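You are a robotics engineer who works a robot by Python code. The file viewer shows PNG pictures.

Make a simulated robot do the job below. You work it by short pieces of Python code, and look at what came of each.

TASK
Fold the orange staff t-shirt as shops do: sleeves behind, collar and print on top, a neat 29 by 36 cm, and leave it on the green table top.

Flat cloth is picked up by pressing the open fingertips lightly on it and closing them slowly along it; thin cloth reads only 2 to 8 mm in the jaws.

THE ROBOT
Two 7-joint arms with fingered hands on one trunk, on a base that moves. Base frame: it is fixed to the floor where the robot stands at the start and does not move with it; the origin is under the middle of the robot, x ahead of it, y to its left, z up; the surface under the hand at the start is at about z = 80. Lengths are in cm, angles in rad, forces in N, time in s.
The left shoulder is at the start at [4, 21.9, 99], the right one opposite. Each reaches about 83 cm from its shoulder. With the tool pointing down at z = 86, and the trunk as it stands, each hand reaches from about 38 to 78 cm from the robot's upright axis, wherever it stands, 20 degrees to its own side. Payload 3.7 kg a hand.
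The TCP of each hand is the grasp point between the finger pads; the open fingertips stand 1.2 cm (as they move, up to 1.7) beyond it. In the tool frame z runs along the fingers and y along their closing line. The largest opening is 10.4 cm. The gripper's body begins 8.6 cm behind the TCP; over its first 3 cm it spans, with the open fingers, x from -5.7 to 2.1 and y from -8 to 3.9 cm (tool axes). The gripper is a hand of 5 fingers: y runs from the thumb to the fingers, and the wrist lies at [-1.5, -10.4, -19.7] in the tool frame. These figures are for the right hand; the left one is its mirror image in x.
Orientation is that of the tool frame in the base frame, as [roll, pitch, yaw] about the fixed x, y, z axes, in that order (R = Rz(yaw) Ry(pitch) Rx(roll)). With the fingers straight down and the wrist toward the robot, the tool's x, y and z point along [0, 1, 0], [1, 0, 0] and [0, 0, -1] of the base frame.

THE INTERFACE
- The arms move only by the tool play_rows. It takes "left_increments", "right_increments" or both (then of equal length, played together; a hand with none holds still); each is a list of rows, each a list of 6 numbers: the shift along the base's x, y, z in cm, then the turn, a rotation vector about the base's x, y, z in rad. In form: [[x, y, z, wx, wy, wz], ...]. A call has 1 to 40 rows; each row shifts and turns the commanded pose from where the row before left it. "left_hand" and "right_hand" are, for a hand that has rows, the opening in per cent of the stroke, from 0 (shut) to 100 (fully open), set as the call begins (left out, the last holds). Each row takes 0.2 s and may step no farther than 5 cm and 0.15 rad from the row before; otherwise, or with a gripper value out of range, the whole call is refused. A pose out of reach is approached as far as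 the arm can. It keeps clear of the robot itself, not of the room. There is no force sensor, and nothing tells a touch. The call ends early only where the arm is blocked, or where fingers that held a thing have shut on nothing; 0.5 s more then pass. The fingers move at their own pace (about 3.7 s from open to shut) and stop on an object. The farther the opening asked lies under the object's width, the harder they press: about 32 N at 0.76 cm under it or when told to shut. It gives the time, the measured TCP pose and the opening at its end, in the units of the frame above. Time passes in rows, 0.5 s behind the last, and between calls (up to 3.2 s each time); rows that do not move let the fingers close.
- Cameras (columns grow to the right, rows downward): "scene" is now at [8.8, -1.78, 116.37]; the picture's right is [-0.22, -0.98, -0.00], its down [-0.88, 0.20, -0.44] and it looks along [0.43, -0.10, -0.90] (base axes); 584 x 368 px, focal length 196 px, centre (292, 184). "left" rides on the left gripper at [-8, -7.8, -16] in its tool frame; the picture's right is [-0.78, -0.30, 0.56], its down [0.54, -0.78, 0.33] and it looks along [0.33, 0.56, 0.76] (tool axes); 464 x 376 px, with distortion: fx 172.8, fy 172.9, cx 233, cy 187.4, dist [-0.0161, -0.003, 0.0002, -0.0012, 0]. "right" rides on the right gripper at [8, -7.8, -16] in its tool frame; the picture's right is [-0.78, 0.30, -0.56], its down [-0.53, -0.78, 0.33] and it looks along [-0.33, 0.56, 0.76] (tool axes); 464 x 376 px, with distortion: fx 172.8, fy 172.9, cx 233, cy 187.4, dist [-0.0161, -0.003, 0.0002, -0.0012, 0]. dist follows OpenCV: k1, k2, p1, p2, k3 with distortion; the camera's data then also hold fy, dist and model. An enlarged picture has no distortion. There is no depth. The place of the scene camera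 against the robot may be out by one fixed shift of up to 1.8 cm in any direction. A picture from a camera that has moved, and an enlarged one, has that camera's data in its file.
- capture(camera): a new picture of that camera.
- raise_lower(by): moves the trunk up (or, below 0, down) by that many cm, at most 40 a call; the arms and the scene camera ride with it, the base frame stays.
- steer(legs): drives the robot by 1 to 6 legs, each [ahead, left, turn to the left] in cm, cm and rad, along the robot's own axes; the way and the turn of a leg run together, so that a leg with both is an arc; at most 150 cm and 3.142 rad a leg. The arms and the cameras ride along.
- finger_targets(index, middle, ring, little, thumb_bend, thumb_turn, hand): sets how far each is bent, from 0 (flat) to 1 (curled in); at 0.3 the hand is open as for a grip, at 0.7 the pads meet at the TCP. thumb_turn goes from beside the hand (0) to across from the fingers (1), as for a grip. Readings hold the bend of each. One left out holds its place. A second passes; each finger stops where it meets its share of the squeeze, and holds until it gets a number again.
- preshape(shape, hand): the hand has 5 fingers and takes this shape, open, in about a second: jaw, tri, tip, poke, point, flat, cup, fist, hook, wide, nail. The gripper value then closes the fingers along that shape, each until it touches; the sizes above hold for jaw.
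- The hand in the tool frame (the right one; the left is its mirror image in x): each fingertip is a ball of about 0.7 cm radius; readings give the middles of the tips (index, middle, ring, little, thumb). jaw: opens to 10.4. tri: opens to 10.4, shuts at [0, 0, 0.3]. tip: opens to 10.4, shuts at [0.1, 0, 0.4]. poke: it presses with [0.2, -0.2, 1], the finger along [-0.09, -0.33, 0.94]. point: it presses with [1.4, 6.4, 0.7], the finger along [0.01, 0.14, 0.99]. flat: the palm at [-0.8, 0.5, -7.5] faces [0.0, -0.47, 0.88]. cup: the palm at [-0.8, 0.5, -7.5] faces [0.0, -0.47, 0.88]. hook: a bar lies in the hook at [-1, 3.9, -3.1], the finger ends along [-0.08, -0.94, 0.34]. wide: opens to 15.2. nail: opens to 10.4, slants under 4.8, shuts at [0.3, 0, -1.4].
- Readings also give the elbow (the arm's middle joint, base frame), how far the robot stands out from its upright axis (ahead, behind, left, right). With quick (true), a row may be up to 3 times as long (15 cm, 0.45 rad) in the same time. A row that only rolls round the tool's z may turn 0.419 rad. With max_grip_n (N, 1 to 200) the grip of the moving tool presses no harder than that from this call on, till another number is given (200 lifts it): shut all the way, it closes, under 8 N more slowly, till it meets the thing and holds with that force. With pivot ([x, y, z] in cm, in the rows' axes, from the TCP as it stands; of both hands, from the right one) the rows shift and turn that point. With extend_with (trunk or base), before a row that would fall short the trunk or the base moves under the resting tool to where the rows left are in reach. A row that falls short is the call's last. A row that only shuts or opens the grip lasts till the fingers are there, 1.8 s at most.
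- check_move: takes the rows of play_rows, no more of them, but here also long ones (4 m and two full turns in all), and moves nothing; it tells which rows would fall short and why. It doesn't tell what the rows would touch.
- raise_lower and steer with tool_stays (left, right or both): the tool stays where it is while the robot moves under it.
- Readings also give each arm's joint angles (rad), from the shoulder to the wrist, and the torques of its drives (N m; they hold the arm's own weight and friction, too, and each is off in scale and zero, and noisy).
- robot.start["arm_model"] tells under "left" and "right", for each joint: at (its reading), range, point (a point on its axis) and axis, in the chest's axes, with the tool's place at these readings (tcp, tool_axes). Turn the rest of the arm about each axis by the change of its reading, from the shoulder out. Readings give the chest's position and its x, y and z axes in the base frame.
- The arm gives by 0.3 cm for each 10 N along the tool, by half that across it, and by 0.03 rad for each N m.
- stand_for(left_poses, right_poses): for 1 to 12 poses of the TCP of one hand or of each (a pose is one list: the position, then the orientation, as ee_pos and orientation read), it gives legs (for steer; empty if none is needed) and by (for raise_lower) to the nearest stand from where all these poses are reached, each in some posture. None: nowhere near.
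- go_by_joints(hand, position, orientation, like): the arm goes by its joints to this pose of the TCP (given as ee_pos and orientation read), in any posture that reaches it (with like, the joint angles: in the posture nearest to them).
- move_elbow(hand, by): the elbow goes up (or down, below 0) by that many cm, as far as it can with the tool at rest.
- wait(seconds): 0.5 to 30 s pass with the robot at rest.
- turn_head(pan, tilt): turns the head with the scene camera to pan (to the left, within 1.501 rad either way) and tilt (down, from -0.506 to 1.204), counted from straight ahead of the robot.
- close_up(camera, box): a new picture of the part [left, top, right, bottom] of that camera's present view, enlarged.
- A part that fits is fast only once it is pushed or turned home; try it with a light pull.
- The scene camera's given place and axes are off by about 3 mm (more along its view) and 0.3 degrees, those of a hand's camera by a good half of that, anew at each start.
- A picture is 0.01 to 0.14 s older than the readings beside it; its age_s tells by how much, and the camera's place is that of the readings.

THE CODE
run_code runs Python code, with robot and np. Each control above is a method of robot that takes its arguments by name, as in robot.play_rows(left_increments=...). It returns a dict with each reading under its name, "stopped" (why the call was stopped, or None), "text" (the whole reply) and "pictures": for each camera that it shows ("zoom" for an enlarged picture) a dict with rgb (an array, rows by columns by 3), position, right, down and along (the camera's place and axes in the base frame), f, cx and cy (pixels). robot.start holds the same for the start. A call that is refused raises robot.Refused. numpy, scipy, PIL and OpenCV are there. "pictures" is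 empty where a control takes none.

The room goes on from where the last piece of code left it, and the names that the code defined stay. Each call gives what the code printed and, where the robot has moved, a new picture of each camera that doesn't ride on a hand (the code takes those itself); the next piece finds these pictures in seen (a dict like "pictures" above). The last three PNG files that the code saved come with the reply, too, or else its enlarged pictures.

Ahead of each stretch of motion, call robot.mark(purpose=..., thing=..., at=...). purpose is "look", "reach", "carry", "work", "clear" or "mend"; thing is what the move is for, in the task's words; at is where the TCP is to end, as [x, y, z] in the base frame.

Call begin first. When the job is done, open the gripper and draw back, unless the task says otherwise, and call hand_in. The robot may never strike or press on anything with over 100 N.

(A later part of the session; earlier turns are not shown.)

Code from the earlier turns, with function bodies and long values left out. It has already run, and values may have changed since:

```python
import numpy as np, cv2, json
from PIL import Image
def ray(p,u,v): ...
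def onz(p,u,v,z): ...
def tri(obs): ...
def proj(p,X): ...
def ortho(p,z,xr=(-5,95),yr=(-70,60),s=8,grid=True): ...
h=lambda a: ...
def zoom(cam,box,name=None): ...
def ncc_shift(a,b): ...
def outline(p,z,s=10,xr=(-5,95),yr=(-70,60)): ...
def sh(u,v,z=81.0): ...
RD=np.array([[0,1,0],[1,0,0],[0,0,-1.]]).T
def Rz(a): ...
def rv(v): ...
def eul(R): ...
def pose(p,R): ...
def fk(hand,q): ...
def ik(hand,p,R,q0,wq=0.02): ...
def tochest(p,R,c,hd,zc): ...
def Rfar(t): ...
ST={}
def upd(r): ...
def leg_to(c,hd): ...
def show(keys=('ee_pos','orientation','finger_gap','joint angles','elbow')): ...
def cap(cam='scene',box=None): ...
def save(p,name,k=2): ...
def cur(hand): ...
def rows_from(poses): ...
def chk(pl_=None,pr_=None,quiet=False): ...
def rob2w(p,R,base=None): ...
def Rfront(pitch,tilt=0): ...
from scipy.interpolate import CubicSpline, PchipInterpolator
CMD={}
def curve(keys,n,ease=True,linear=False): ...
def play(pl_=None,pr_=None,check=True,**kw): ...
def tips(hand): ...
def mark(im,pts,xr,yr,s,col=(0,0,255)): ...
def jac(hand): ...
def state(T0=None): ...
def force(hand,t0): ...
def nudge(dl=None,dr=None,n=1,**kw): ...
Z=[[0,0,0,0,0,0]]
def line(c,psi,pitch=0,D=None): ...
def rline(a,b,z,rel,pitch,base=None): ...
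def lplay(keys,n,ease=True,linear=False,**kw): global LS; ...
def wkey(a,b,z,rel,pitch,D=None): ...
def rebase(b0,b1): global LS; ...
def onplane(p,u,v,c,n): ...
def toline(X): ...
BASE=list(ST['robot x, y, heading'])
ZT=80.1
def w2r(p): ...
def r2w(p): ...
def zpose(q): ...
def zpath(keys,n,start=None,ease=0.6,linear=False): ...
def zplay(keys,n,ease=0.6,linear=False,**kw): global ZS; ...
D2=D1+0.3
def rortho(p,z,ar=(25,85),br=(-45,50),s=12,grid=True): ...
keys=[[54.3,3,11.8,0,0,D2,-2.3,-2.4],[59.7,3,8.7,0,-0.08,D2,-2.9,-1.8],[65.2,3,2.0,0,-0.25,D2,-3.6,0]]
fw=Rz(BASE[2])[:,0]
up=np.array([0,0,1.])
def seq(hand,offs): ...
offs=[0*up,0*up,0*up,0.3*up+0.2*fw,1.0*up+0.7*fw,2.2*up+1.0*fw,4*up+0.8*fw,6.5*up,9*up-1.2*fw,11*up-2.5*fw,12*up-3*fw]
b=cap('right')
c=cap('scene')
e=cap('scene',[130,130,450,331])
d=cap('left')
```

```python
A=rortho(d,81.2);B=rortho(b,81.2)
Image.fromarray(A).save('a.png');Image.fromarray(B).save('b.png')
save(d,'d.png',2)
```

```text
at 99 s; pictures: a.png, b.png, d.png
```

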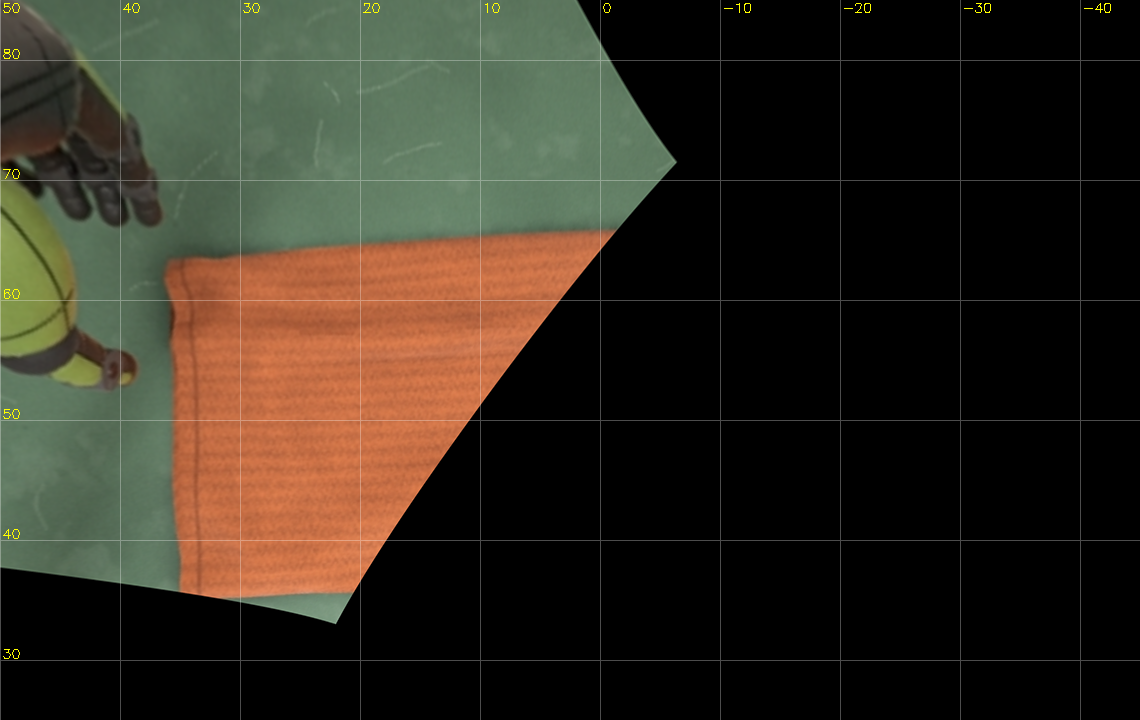

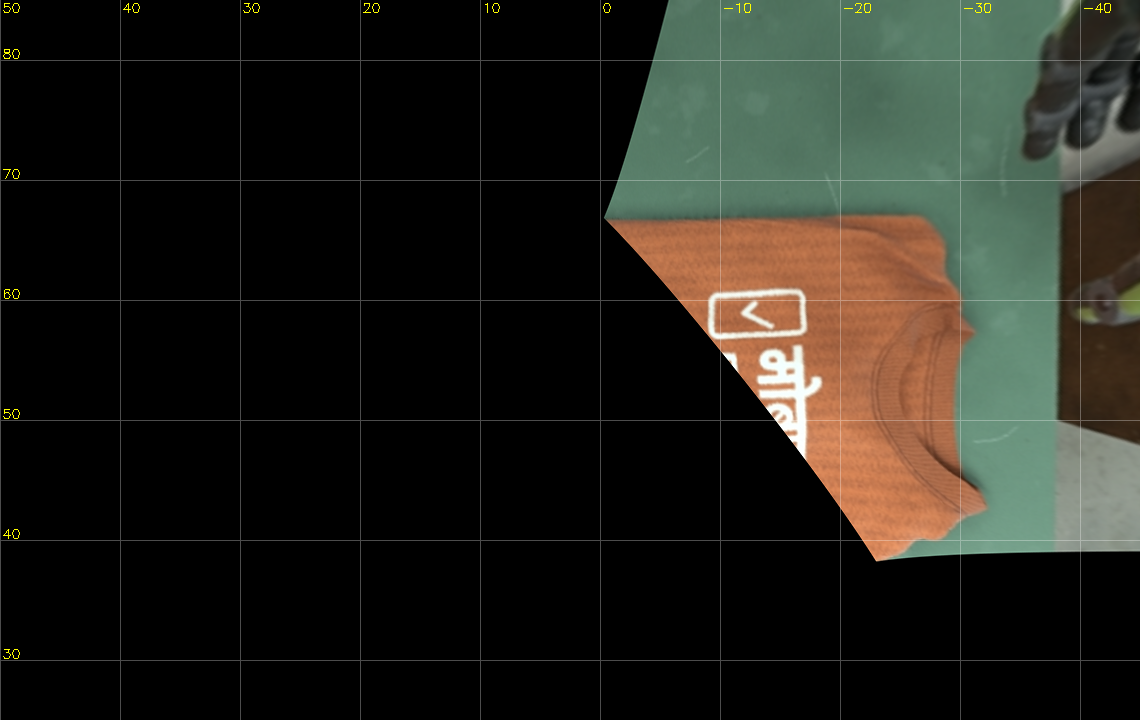

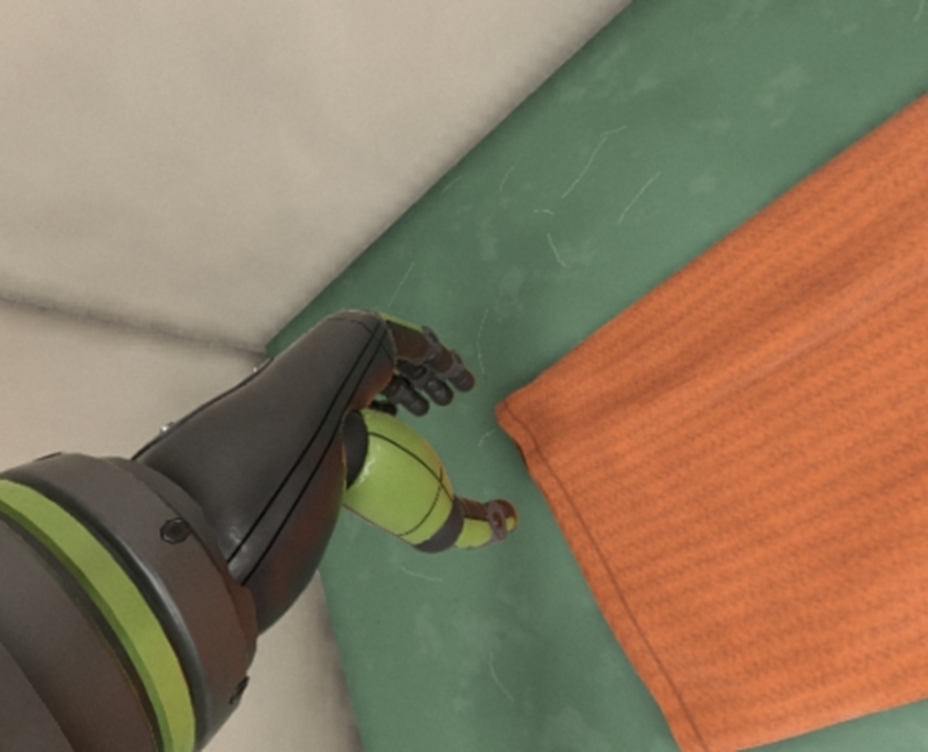

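```python
th=0.04
def Rside(hand,roll=0,tilt=0):
    # closing line along the strip, wrist on the hand's own side; roll>0 swings the fingertips toward the other side
    sg=1 if hand=='right' else -1
    return Rz(th)@rv([0,-tilt,0])@rv([sg*roll,0,0])@Rz(sg*np.pi/2)@RD
def rp(a,b_,z,R): return r2w([a,b_,z]),Rz(BASE[2])@R
for near in ('left','right'):
  for f,dz in ((0,6),(6,6),(9,6),(9,12),(9,0)):
    for btop in (-28,-16):
        P={}
        for hand in('left','right'):
            a=(40.5 if hand==near else 62)-f
            P[hand]=[rp(a,2+(12 if hand=='left' else -12),92-dz,Rside(hand)),rp(a,2,86-dz,Rside(hand)),rp(a,2,81-dz,Rside(hand)),rp(a,btop,116-dz,Rside(hand,0.3)),rp(a,btop+38,83-dz,Rside(hand))]
        print(near,f,dz,btop,end=' ');t=chk(P['left'],P['right'],True);print(' || '.join(l[:130] for l in t.split('\n')))
```

```text
left 0 6 -28 left hand would fall short: row 4 (row 4: the arm would meet the other arm; short by 15.1 cm and 0.087 rad; another posture of the || right hand would fall short: row 2, 3, 4, 5 (row 2: the arm is stretched; short by 1.8 cm and 0.0 rad; no clear posture reaches th
left 0 6 -16 left hand would fall short: row 4 (row 4: the arm would meet the other arm; short by 5.5 cm and 0.035 rad; another posture of the  || right hand would fall short: row 2, 3, 4, 5 (row 2: the arm is stretched; short by 1.8 cm and 0.0 rad; no clear posture reaches th
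left 6 6 -28 left hand would fall short: row 4 (row 4: the arm would meet the other arm; short by 4.5 cm and 0.035 rad; another posture of the  || right hand would fall short: row 4 (row 4: the arm would meet the other arm; short by 3.5 cm and 0.017 rad; another posture of the
left 6 6 -16 right hand would fall short: row 5 (row 5: joint 2 at its end (1 is at the shoulder); short by 5.7 cm and 0.035 rad; no clear post
left 9 6 -28 every row is in reach
left 9 6 -16 right hand would fall short: row 5 (row 5: joint 2 at its end (1 is at the shoulder); short by 0.9 cm and 0.0 rad; the last pose i
left 9 12 -28 every row is in reach
left 9 12 -16 right hand would fall short: row 5 (row 5: the arm would meet the robot's body; short by 2.9 cm and 0.017 rad; the last pose is in
left 9 0 -28 left hand would fall short: row 4 (row 4: the arm would meet the other arm; short by 2.0 cm and 0.017 rad; another posture of the  || right hand would fall short: row 4 (row 4: the arm would meet the other arm; short by 3.2 cm and 0.017 rad; another posture of the
left 9 0 -16 every row is in reach
right 0 6 -28 left hand would fall short: row 4, 5 (row 4: the arm is stretched; short by 33.5 cm and 0.209 rad; another posture of the arm reac
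right 0 6 -16 left hand would fall short: row 4, 5 (row 4: the arm is stretched; short by 20.6 cm and 0.157 rad; another posture of the arm reac
right 6 6 -28 left hand would fall short: row 4, 5 (row 4: the arm would meet the robot's body; short by 12.1 cm and 0.07 rad; another posture o
right 6 6 -16 every row is in reach
right 9 6 -28 left hand would fall short: row 4, 5 (row 4: the arm would meet the robot's body; short by 6.5 cm and 0.052 rad; another posture o
right 9 6 -16 every row is in reach
right 9 12 -28 left hand would fall short: row 4 (row 4: joint 2 at its end (1 is at the shoulder); short by 3.5 cm and 0.017 rad; another postur
right 9 12 -16 every row is in reach
right 9 0 -28 left hand would fall short: row 4, 5 (row 4: joint 2 at its end (1 is at the shoulder); short by 10.1 cm and 0.052 rad; another po
right 9 0 -16 every row is in reach
at 99 s; pictures: scene
```

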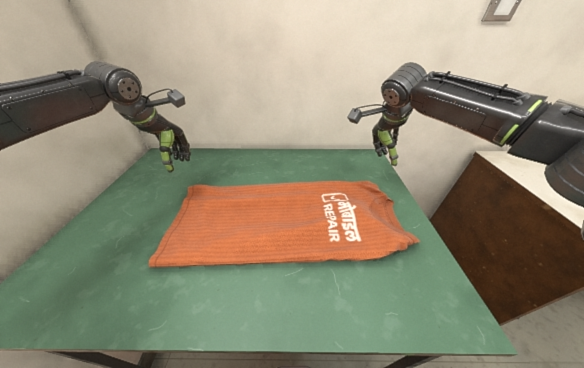

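```python
MID_N=r2w([40.5,1.6,0]);MID_F=r2w([62,2.45,0]);PSI=BASE[2]+th
robot.mark(purpose='reach',thing='orange t-shirt: stand for the cross fold',at=(MID_F+[0,0,86]).tolist())
upd(robot.raise_lower(by=8))
upd(robot.steer(legs=[[9,0,0]]))
upd(robot.turn_head(pan=0.0,tilt=0.9))
BASE0=BASE;BASE=list(ST['robot x, y, heading']);show()
th=PSI-BASE[2]
print(w2r(MID_N),w2r(MID_F),th)
c=cap('scene');Image.fromarray(rortho(c,81.0,(15,75))).save('a.png')
b=cap('right');d=cap('left')
Image.fromarray(rortho(b,81.0,(15,75))).save('b.png');Image.fromarray(rortho(d,81.0,(15,75))).save('d.png')
```

```text
left ee_pos=[57.07, 8.4, 102.18] orientation=[-2.906, -0.002, 1.488] finger_gap=6.47 joint angles=[2.028, 0.805, -1.986, 1.246, 1.726, -1.22, 0.412] elbow=[24.3, 21.8, 122.51]
right ee_pos=[54.99, -52.43, 102.06] orientation=[-2.908, 0.343, 1.572] finger_gap=6.6 joint angles=[1.868, 0.567, -1.765, 1.182, 1.321, -1.426, 0.457] elbow=[22.61, -59.21, 120.71]
t 103.2 base [-4.57, -19.33, -0.093] chest [-4.36, -19.27, 112.9] out [70.0, 36.0, 51.0, 44.0]
[32.01060265  1.6523244   0.        ] [53.5097419   2.52382397  0.        ] 0.041
at 103 s; pictures: scene, a.png, b.png, d.png
```

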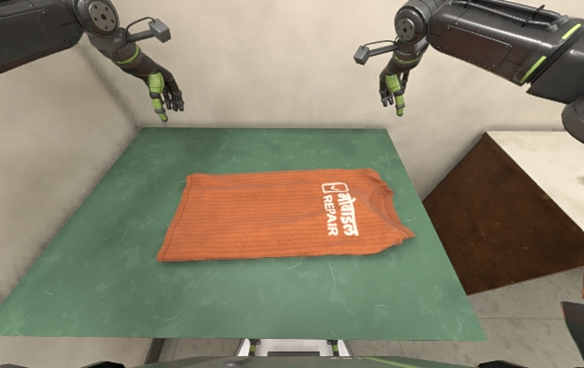

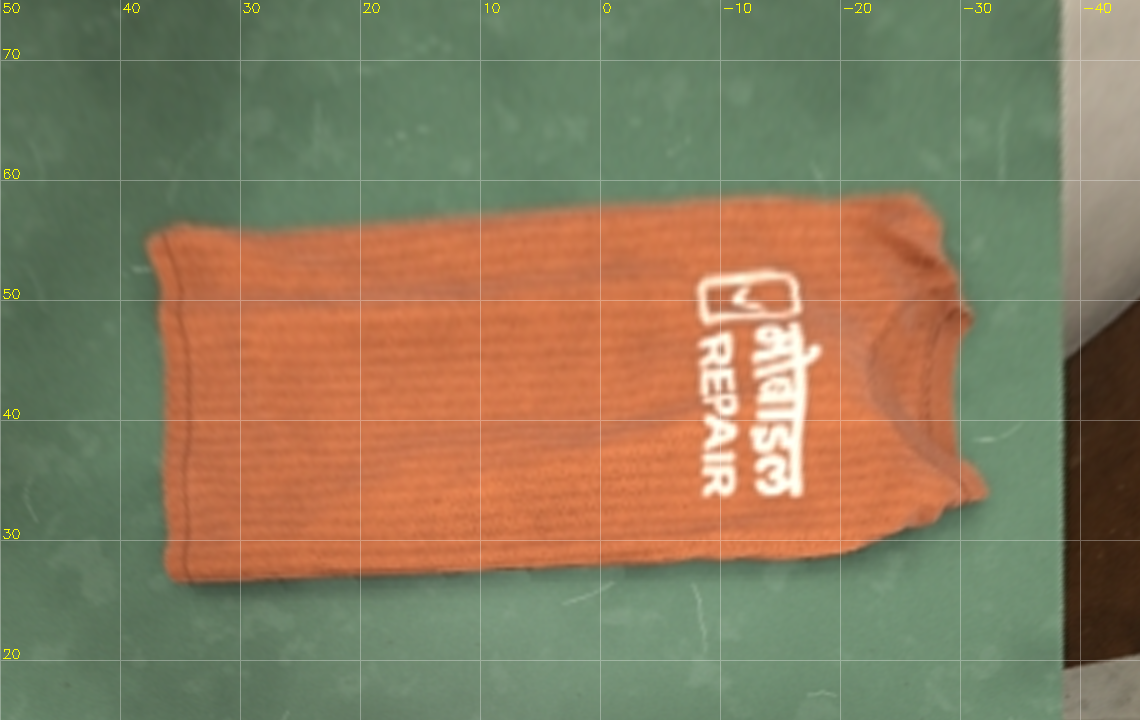

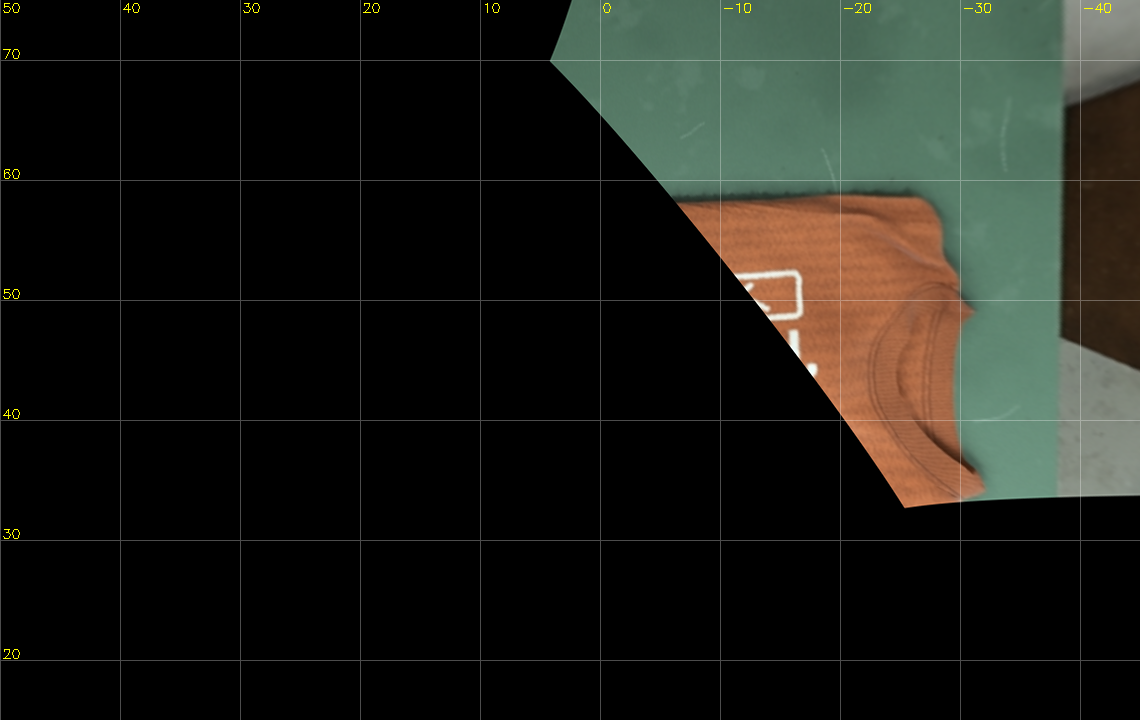

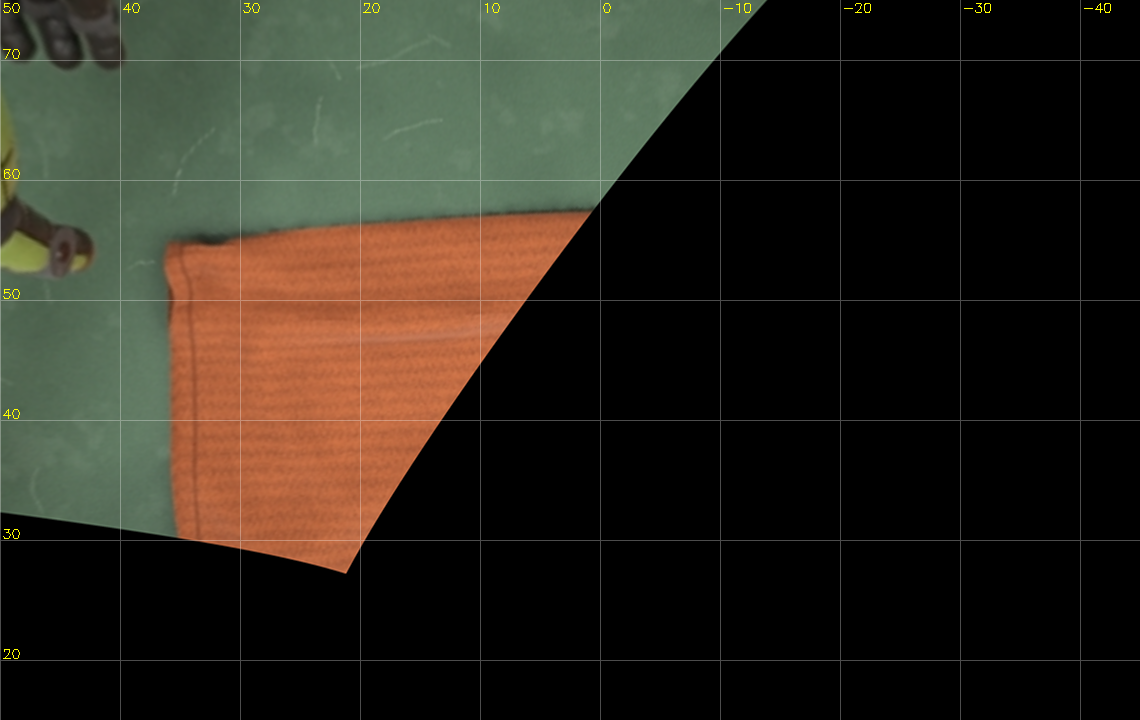

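```python
AN,AF,BN,BF=31.8,53.3,2.25,3.15
pl_=curve([cur('left'),rp(AN+4,9,91,Rz(0.25)@Rside('left')),rp(AN,BN,85.5,Rside('left'))],22)
pr_=curve([cur('right'),rp(AF+2,-5,91,Rz(-0.25)@Rside('right')),rp(AF,BF,85.5,Rside('right'))],22)
print(np.abs(rows_from(pl_)).max(0).round(2),np.abs(rows_from(pr_)).max(0).round(2))
def later(btop):
    return [[rp(a,b_,81,Rside(hd)),rp(a,b_+btop,115.5,Rside(hd,0.3)),rp(a,b_+btop+20,98,Rside(hd,0.1)),rp(a,b_+btop+40,83,Rside(hd))] for hd,a,b_ in(('left',AN,BN),('right',AF,BF))]
for bt in (-30,-26,-22):
    l_,r_=later(bt);print(bt,end=' ');chk(pl_[1:]+l_,pr_[1:]+r_)
```

```text
[1.74 1.64 1.16 0.01 0.01 0.09] [0.36 1.8  1.04 0.03 0.   0.09]
-30 every row is in reach
-26 every row is in reach
-22 right hand would fall short: row 26 (row 26: joint 2 at its end (1 is at the shoulder); short by 0.7 cm and 0.0 rad; the last pose is in reach with the trunk moved by -5.0 cm; with extend_with the robot looks for a place from which the rows are in reach)
at 103 s; pictures: scene
```

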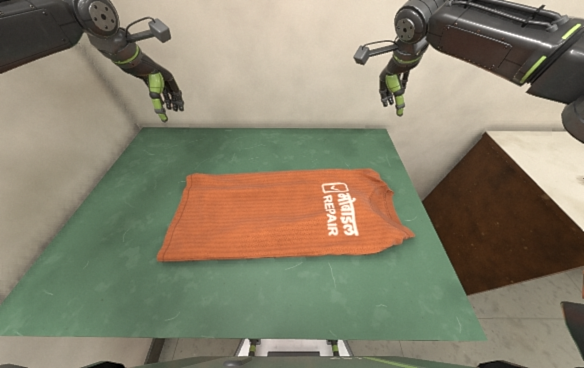

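```python
robot.mark(purpose='reach',thing='orange t-shirt: both ends of the cross fold',at=pr_[-1][0].tolist())
r=play(pl_,pr_,left_hand=68,right_hand=68);show(('ee_pos','orientation','finger_gap','joint angles','elbow','fingertips'))
T2={h_:np.array(ST[h_+'_joint torques']) for h_ in('left','right')}
b=cap('right');d=cap('left');c=cap('scene')
tp=[w2r(t) for hd in('left','right') for t in tips(hd)];print(np.round(tp,2))
Image.fromarray(mark(rortho(b,81.0,(15,75)),tp,(15,75),(-45,50),12)).save('b.png');Image.fromarray(mark(rortho(d,81.0,(15,75)),tp,(15,75),(-45,50),12)).save('d.png')
```

```text
left ee_pos=[27.25, -20.02, 85.47] orientation=[3.14, 0.005, -0.049] finger_gap=7.12 joint angles=[1.674, 0.672, -1.972, 2.204, 1.429, -0.606, 0.009] elbow=[28.61, 18.11, 114.8] fingertips=[[-0.56, 4.26, 0.34], [1.09, 4.21, 0.38], [2.79, 4.31, -0.01], [4.3, 4.51, -1.32], [0.02, -4.26, 0.29]]
right ee_pos=[48.75, -21.14, 85.54] orientation=[-3.14, -0.002, 3.089] finger_gap=7.23 joint angles=[1.375, 0.269, -1.477, 1.138, 1.862, -1.075, -0.878] elbow=[27.21, -50.71, 107.1] fingertips=[[0.63, 4.09, 0.38], [-1.09, 4.21, 0.4], [-2.81, 4.34, -0.04], [-4.17, 4.41, -1.28], [-0.03, -4.28, 0.27]]
t 108.0 base [-4.57, -19.33, -0.093] chest [-4.41, -19.26, 112.85] out [60.0, 36.0, 47.0, 35.0]
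[[31.37 -2.01 85.14]
 [33.02 -1.89 85.09]
 [34.72 -1.92 85.47]
 [36.25 -2.05 86.78]
 [31.58  6.52 85.17]
 [52.46  7.21 85.15]
 [54.18  7.4  85.13]
 [55.89  7.6  85.57]
 [57.25  7.73 86.8 ]
 [53.46 -1.13 85.28]]
at 108 s; pictures: scene, b.png, d.png
```

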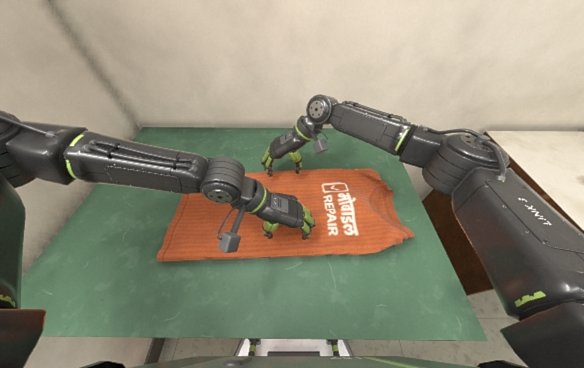

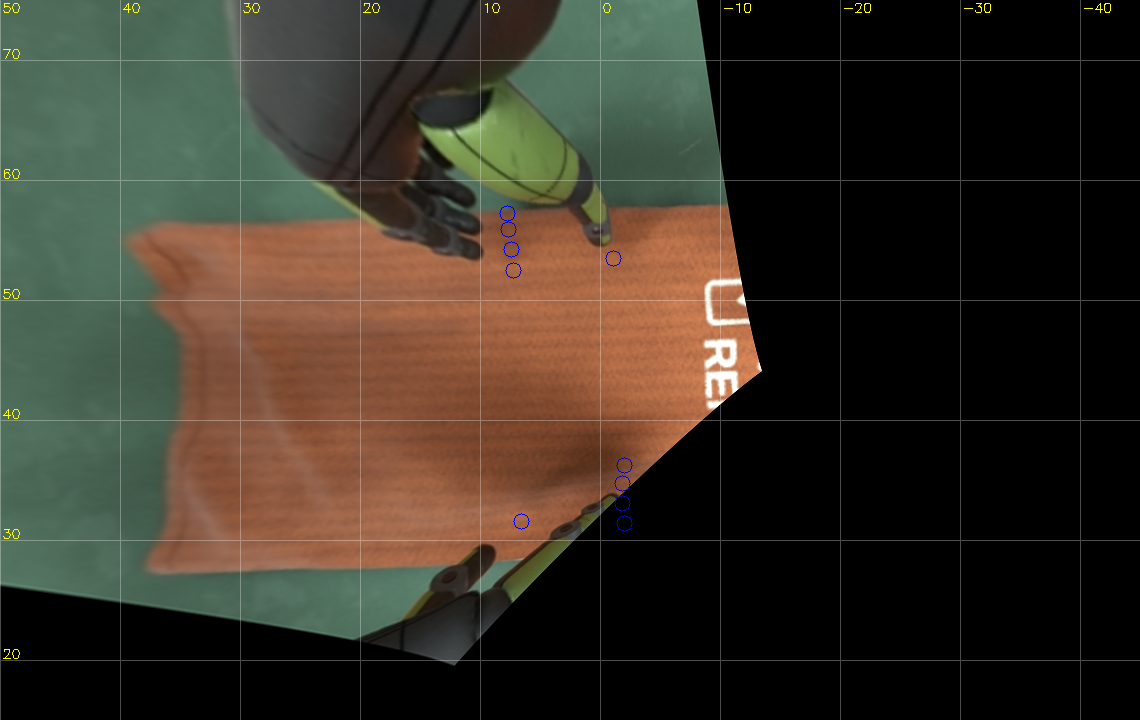

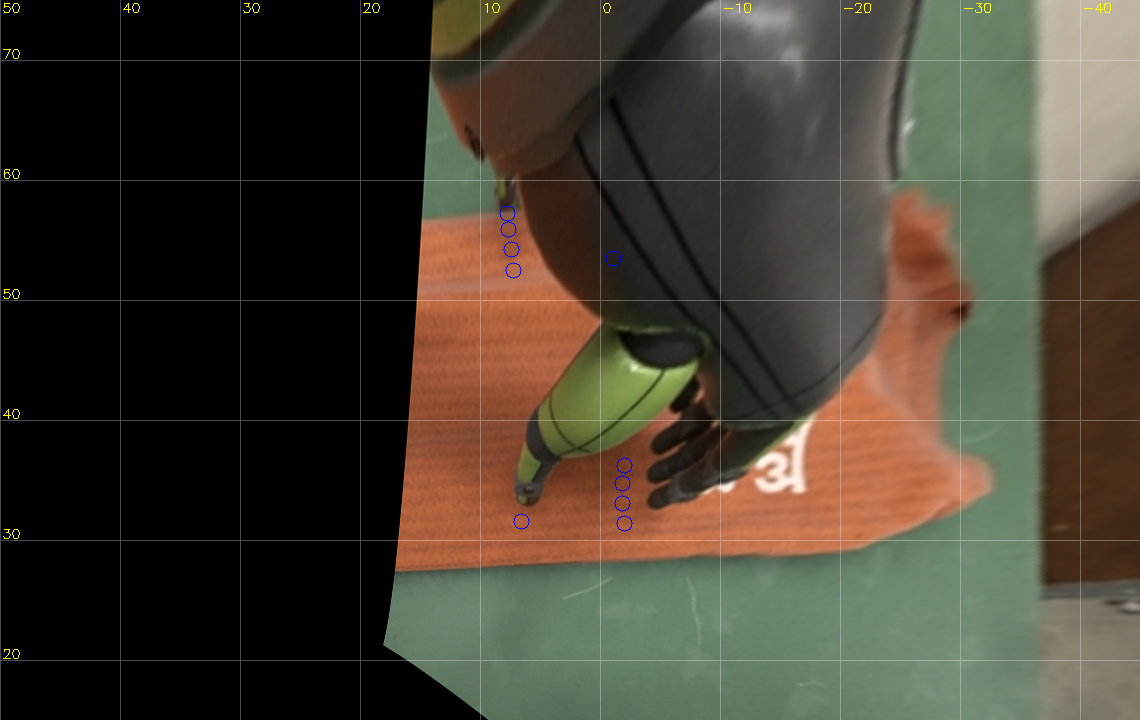

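```python
RLs=Rside('left');RRs=Rside('right',-0.012)
robot.mark(purpose='reach',thing='orange t-shirt: press the fingertips on the cross fold',at=r2w([AF,BF,80.95]).tolist())
r=play(curve([CMD['left'],rp(AN,BN,80.95,RLs)],8,ease=True),curve([CMD['right'],rp(AF,BF,80.95,RRs)],8,ease=True));state(T2)
a=cap('left',[150,120,350,300]);b=cap('right',[120,120,320,300]);save(a,'a.png',1.5);save(b,'b.png',1.5)
```

```text
left cmd [ 27.3  -20.04  80.95] is [27.19, -20.12, 81.31] gap 7.12 tipz [80.99 80.95 81.33 82.64 80.95] bend [0.43, 0.43, 0.43, 0.42, 0.43, 0.99] F [ 0.1 -0.6  5.6]
right cmd [ 48.79 -21.14  80.95] is [48.77, -21.11, 81.48] gap 7.18 tipz [81.09 81.07 81.51 82.75 81.11] bend [0.43, 0.43, 0.43, 0.44, 0.42, 0.99] F [-0.9 -2.2  9.4]
at 110 s; pictures: scene, a.png, b.png
```

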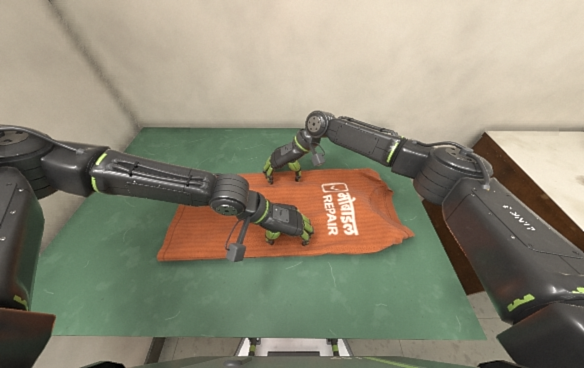

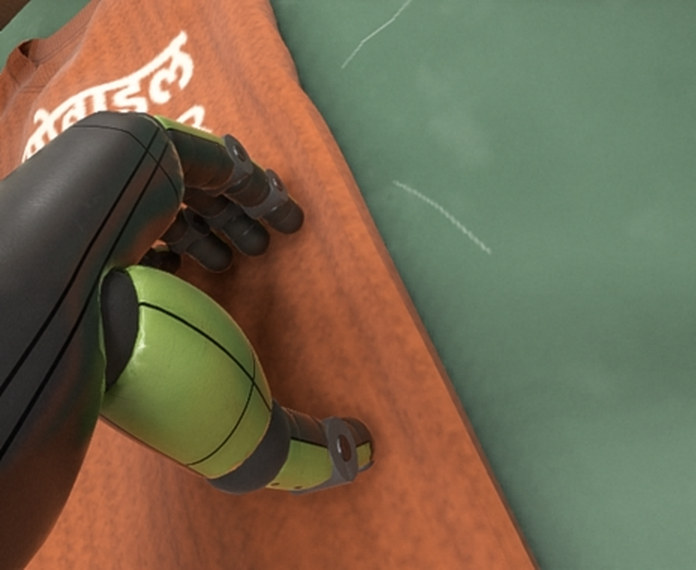

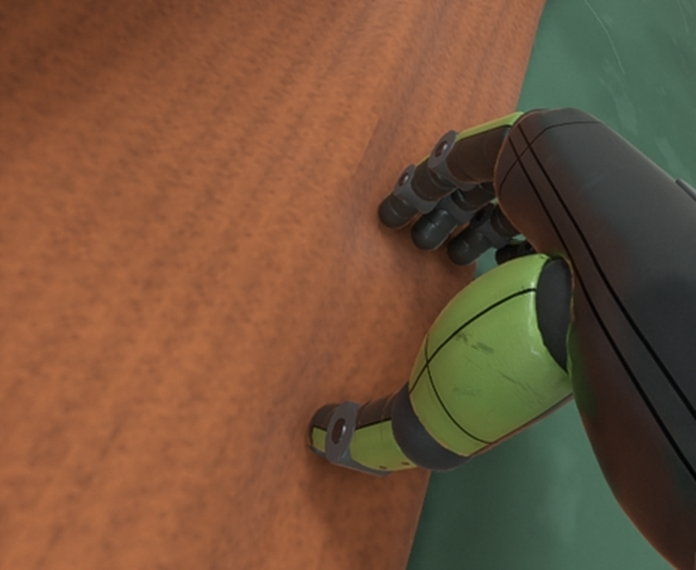

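```python
robot.mark(purpose='work',thing='orange t-shirt: pinch the cross fold',at=CMD['right'][0].tolist())
r=upd(robot.play_rows(left_increments=Z*6,right_increments=Z*6,left_hand=0,right_hand=0));state(T2);print(ST['time'])
print(ST['left_fingertips'],ST['right_fingertips'])
a=cap('left',[150,120,350,300]);b=cap('right',[120,120,320,300]);save(a,'a.png',1.7);save(b,'b.png',1.7)
e=cap('scene',[200,140,380,275]);save(e,'c.png',2)
```

```text
left cmd [ 27.3  -20.04  80.95] is [27.24, -20.12, 81.39] gap 0.0 tipz [80.93 81.04 81.3  82.59 81.06] bend [0.7, 0.71, 0.71, 0.72, 0.65, 1.0] F [ 1.2 -0.2  7.1]
right cmd [ 48.79 -21.14  80.95] is [48.76, -21.07, 81.44] gap 1.61 tipz [81.05 81.03 81.47 82.61 81.62] bend [0.57, 0.59, 0.6, 0.6, 0.74, 1.0] F [ 0.1 -0.3  7.2]
115.1
[[-0.72, 0.31, 0.46], [1.01, 0.29, 0.35], [2.85, 0.16, 0.09], [4.24, 0.24, -1.2], [-0.03, -1.43, 0.32]] [[0.6, 2.51, 0.38], [-1.04, 2.25, 0.4], [-2.71, 2.1, -0.04], [-4.29, 2.14, -1.18], [0.08, 0.78, -0.18]]
at 116 s; pictures: scene, a.png, b.png, c.png
```

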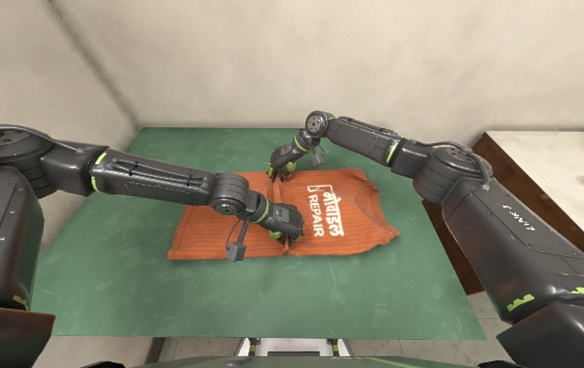

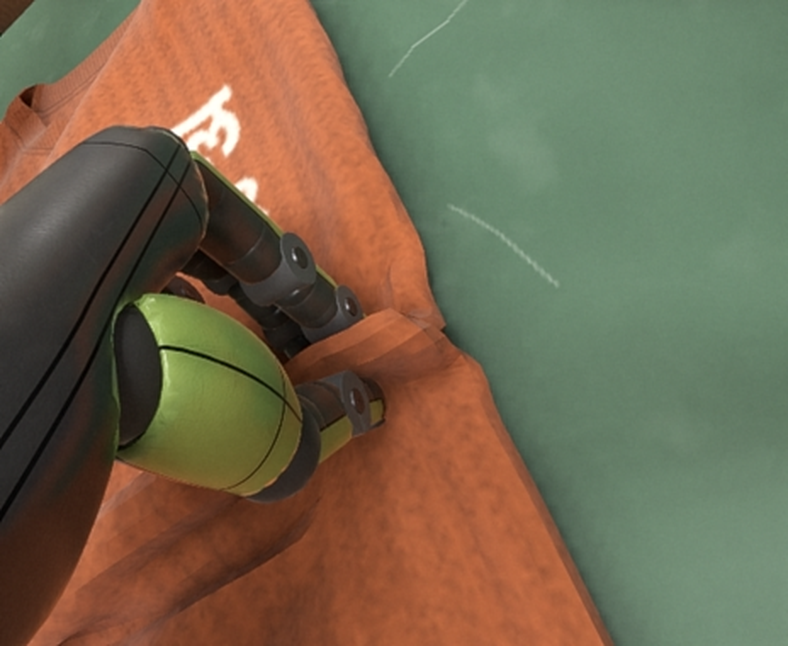

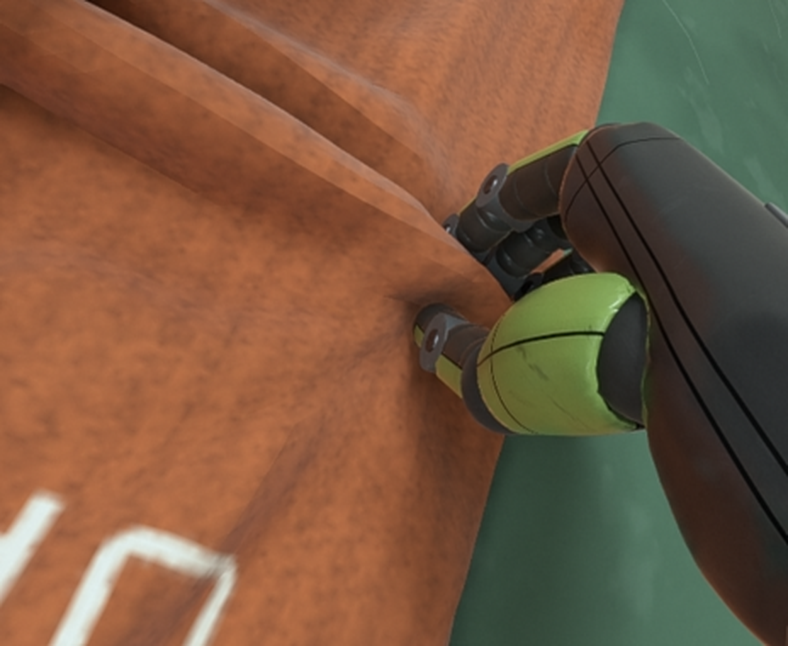

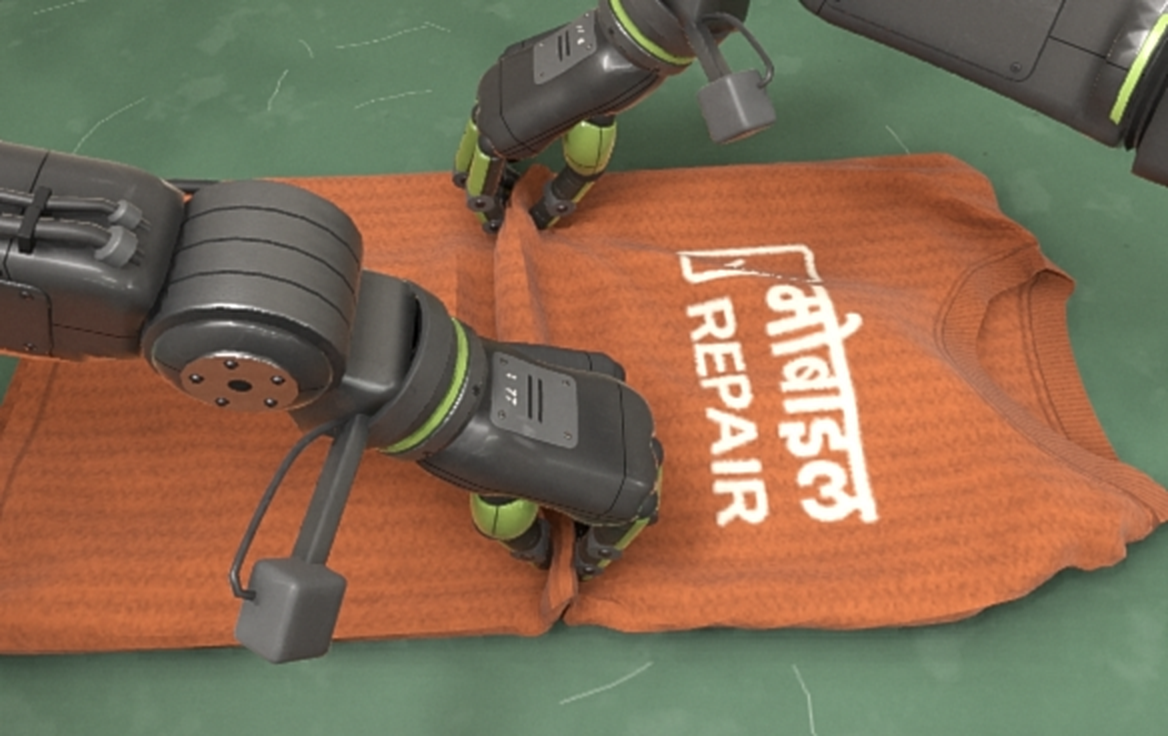

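```python
# state: shift along the strip, TCP height over the table, roll of the hands, common lean, extra spread, right hand's extra shift and height
def ypose(q):
    s_,hh,ro,le,ex,rb,rz=q
    M=Rz(th);o=M@np.array([0,s_,0])
    Lp=np.array([AN,BN,ZT+hh])+o-M[:,0]*ex/2;Rp=np.array([AF,BF,ZT+hh+rz])+o+M[:,0]*ex/2+M[:,1]*rb
    return rp(*Lp,Rside('left',ro-le)),rp(*Rp,Rside('right',ro+le-0.012))
YS=np.array([0,0.85,0,0,0,0,0.])
def ypath(keys,n,ease=0.5):
    K=np.array([YS]+[np.array(k,float) for k in keys])
    d_=np.linalg.norm(np.diff(K[:,:2],axis=0),axis=1)+5*np.abs(np.diff(K[:,2:4],axis=0)).sum(1)+0.5*np.abs(np.diff(K[:,4:],axis=0)).sum(1)+1e-6
    s=np.r_[0,np.cumsum(d_)]/d_.sum();t=np.linspace(0,1,n+1);t=np.clip((1-ease)*t+ease*(3*t*t-2*t**3),0,s[-1])
    Q=np.stack([np.interp(t,s,K[:,i]) for i in range(7)],1) if len(K)==2 else PchipInterpolator(s,K)(t)
    return [ypose(q) for q in Q]
def yplay(keys,n,ease=0.5,**kw):
    global YS
    P=ypath(keys,n,ease);r=play([p[0] for p in P],[p[1] for p in P],**kw)
    if r is not None: YS=np.array(keys[-1],float)
    return r
for ro in (0,0.15):
    P=[ypose(k) for k in ([-11,16,0,0,0.3,-1,0],[-27,35.5,ro,0,0.3,-1,0],[-7,18,0,0,0.3,-1,0],[12,3,0,-0.25,0.3,-1,0])]
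    print(ro,end=' ');chk([p[0] for p in P],[p[1] for p in P])
keys=[[-1,4,0,0,0.1,-0.5,0],[-11,16,0,0,0.3,-1,0]]
robot.mark(purpose='work',thing='orange t-shirt: lift the cross fold',at=ypose(keys[-1])[1][0].tolist())
yplay(keys,12);show()
print(ST['left_fingertips'],ST['right_fingertips'])
b=cap('right');save(b,'b.png',2)
e=cap('scene',[170,90,450,290]);save(e,'c.png',2)
d=cap('left');save(d,'d.png',2)
```

```text
0 every row is in reach
0.15 every row is in reach
left ee_pos=[26.51, -30.95, 96.12] orientation=[3.14, 0.004, -0.049] finger_gap=0.0 joint angles=[1.848, 0.34, -1.745, 2.039, 1.662, -0.744, 0.182] elbow=[31.41, 8.29, 121.0]
right ee_pos=[48.3, -33.11, 96.09] orientation=[-3.135, 0.0, 3.091] finger_gap=1.53 joint angles=[1.534, 0.539, -1.396, 1.253, 1.995, -1.312, -0.937] elbow=[24.18, -58.51, 112.3]
t 119.7 base [-4.57, -19.33, -0.093] chest [-4.42, -19.4, 112.89] out [61.0, 36.0, 36.0, 44.0]
[[-0.72, 0.31, 0.46], [1.2, 0.19, 0.52], [2.8, -0.05, 0.07], [4.24, 0.24, -1.2], [-0.03, -1.43, 0.32]] [[0.49, 2.52, 0.34], [-1.22, 2.21, 0.38], [-2.66, 2.01, -0.02], [-4.29, 2.14, -1.18], [0.08, 0.78, -0.18]]
at 120 s; pictures: scene, b.png, c.png, d.png
```

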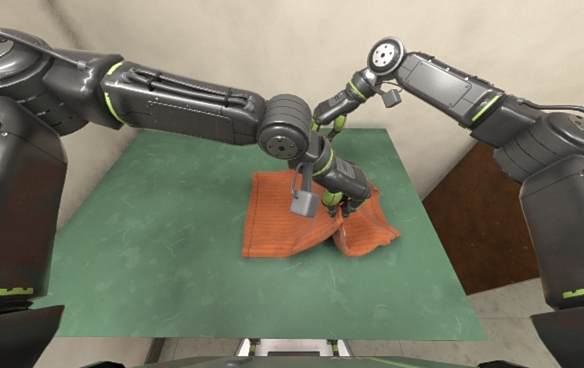

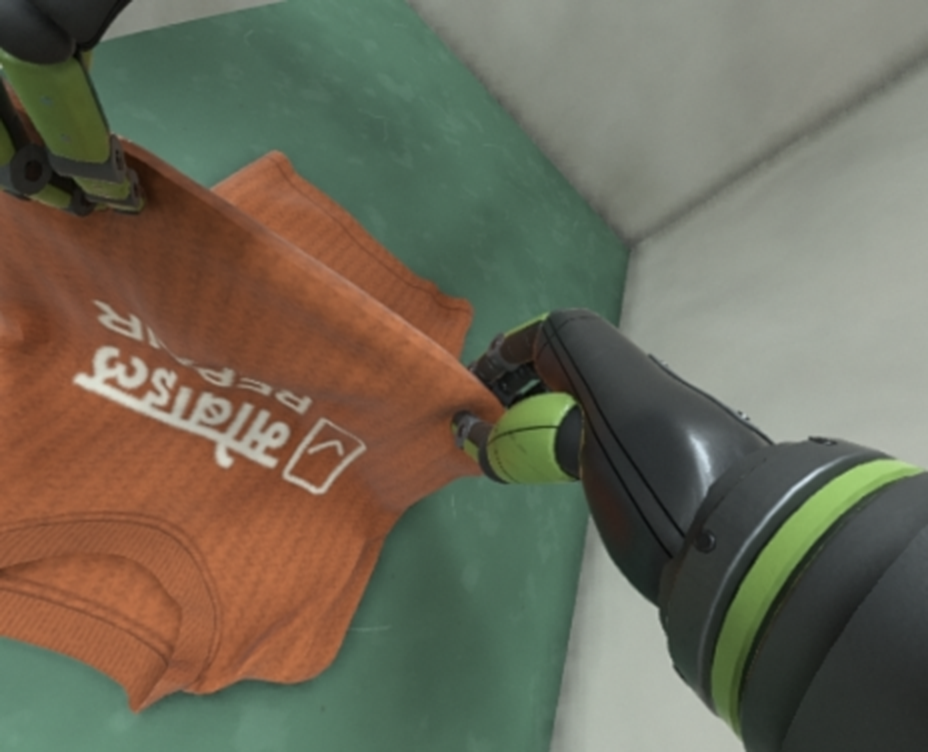

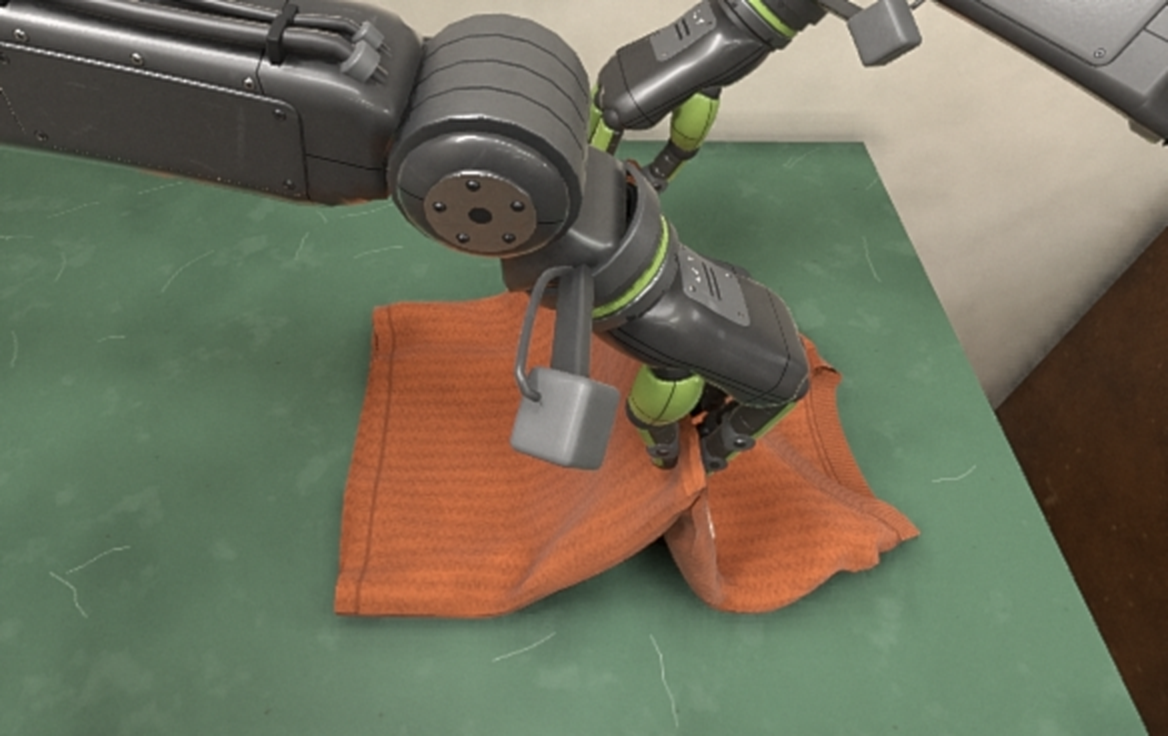

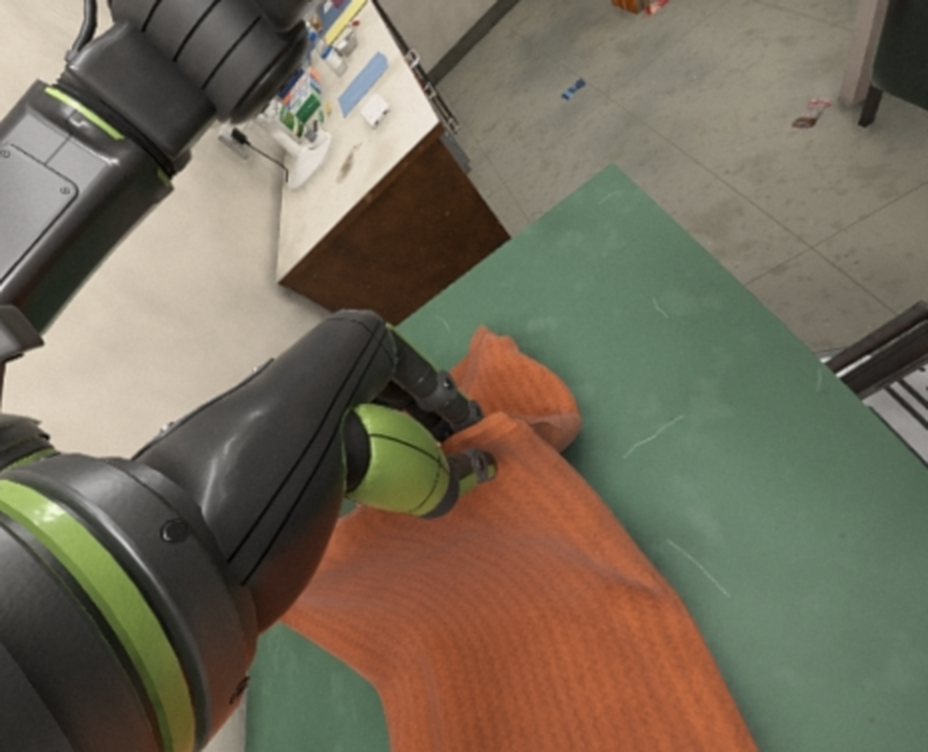

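```python
keys=[[-19,26,0,0,0.3,-1,0],[-25,32.6,0,0,0.3,-1,0]]
robot.mark(purpose='work',thing='orange t-shirt: lift the cross fold till the hem hangs free',at=ypose(keys[-1])[1][0].tolist())
yplay(keys,14,ease=0.7);show()
print(ST['left_fingertips'],ST['right_fingertips'])
b=cap('right');save(b,'b.png',2)
e=cap('scene',[270,90,550,290]);save(e,'c.png',2)
d=cap('left');save(d,'d.png',2)
```

```text
left ee_pos=[25.88, -44.96, 112.61] orientation=[3.14, 0.002, -0.049] finger_gap=0.0 joint angles=[2.096, -0.094, -1.501, 1.408, 2.075, -1.016, 0.019] elbow=[27.8, -5.21, 128.81]
right ee_pos=[47.62, -47.15, 112.64] orientation=[-3.131, 0.002, 3.094] finger_gap=1.53 joint angles=[1.82, 0.607, -1.297, 0.881, 2.094, -1.796, -1.117] elbow=[22.0, -60.2, 120.2]
t 123.7 base [-4.57, -19.33, -0.093] chest [-4.44, -19.53, 112.85] out [62.0, 36.0, 28.0, 45.0]
[[-0.72, 0.31, 0.46], [1.2, 0.19, 0.52], [2.8, -0.05, 0.07], [4.24, 0.24, -1.2], [-0.03, -1.43, 0.32]] [[0.48, 2.51, 0.45], [-1.22, 2.21, 0.38], [-2.66, 2.01, -0.02], [-4.29, 2.14, -1.18], [0.07, 0.78, -0.14]]
at 125 s; pictures: scene, b.png, c.png, d.png
```

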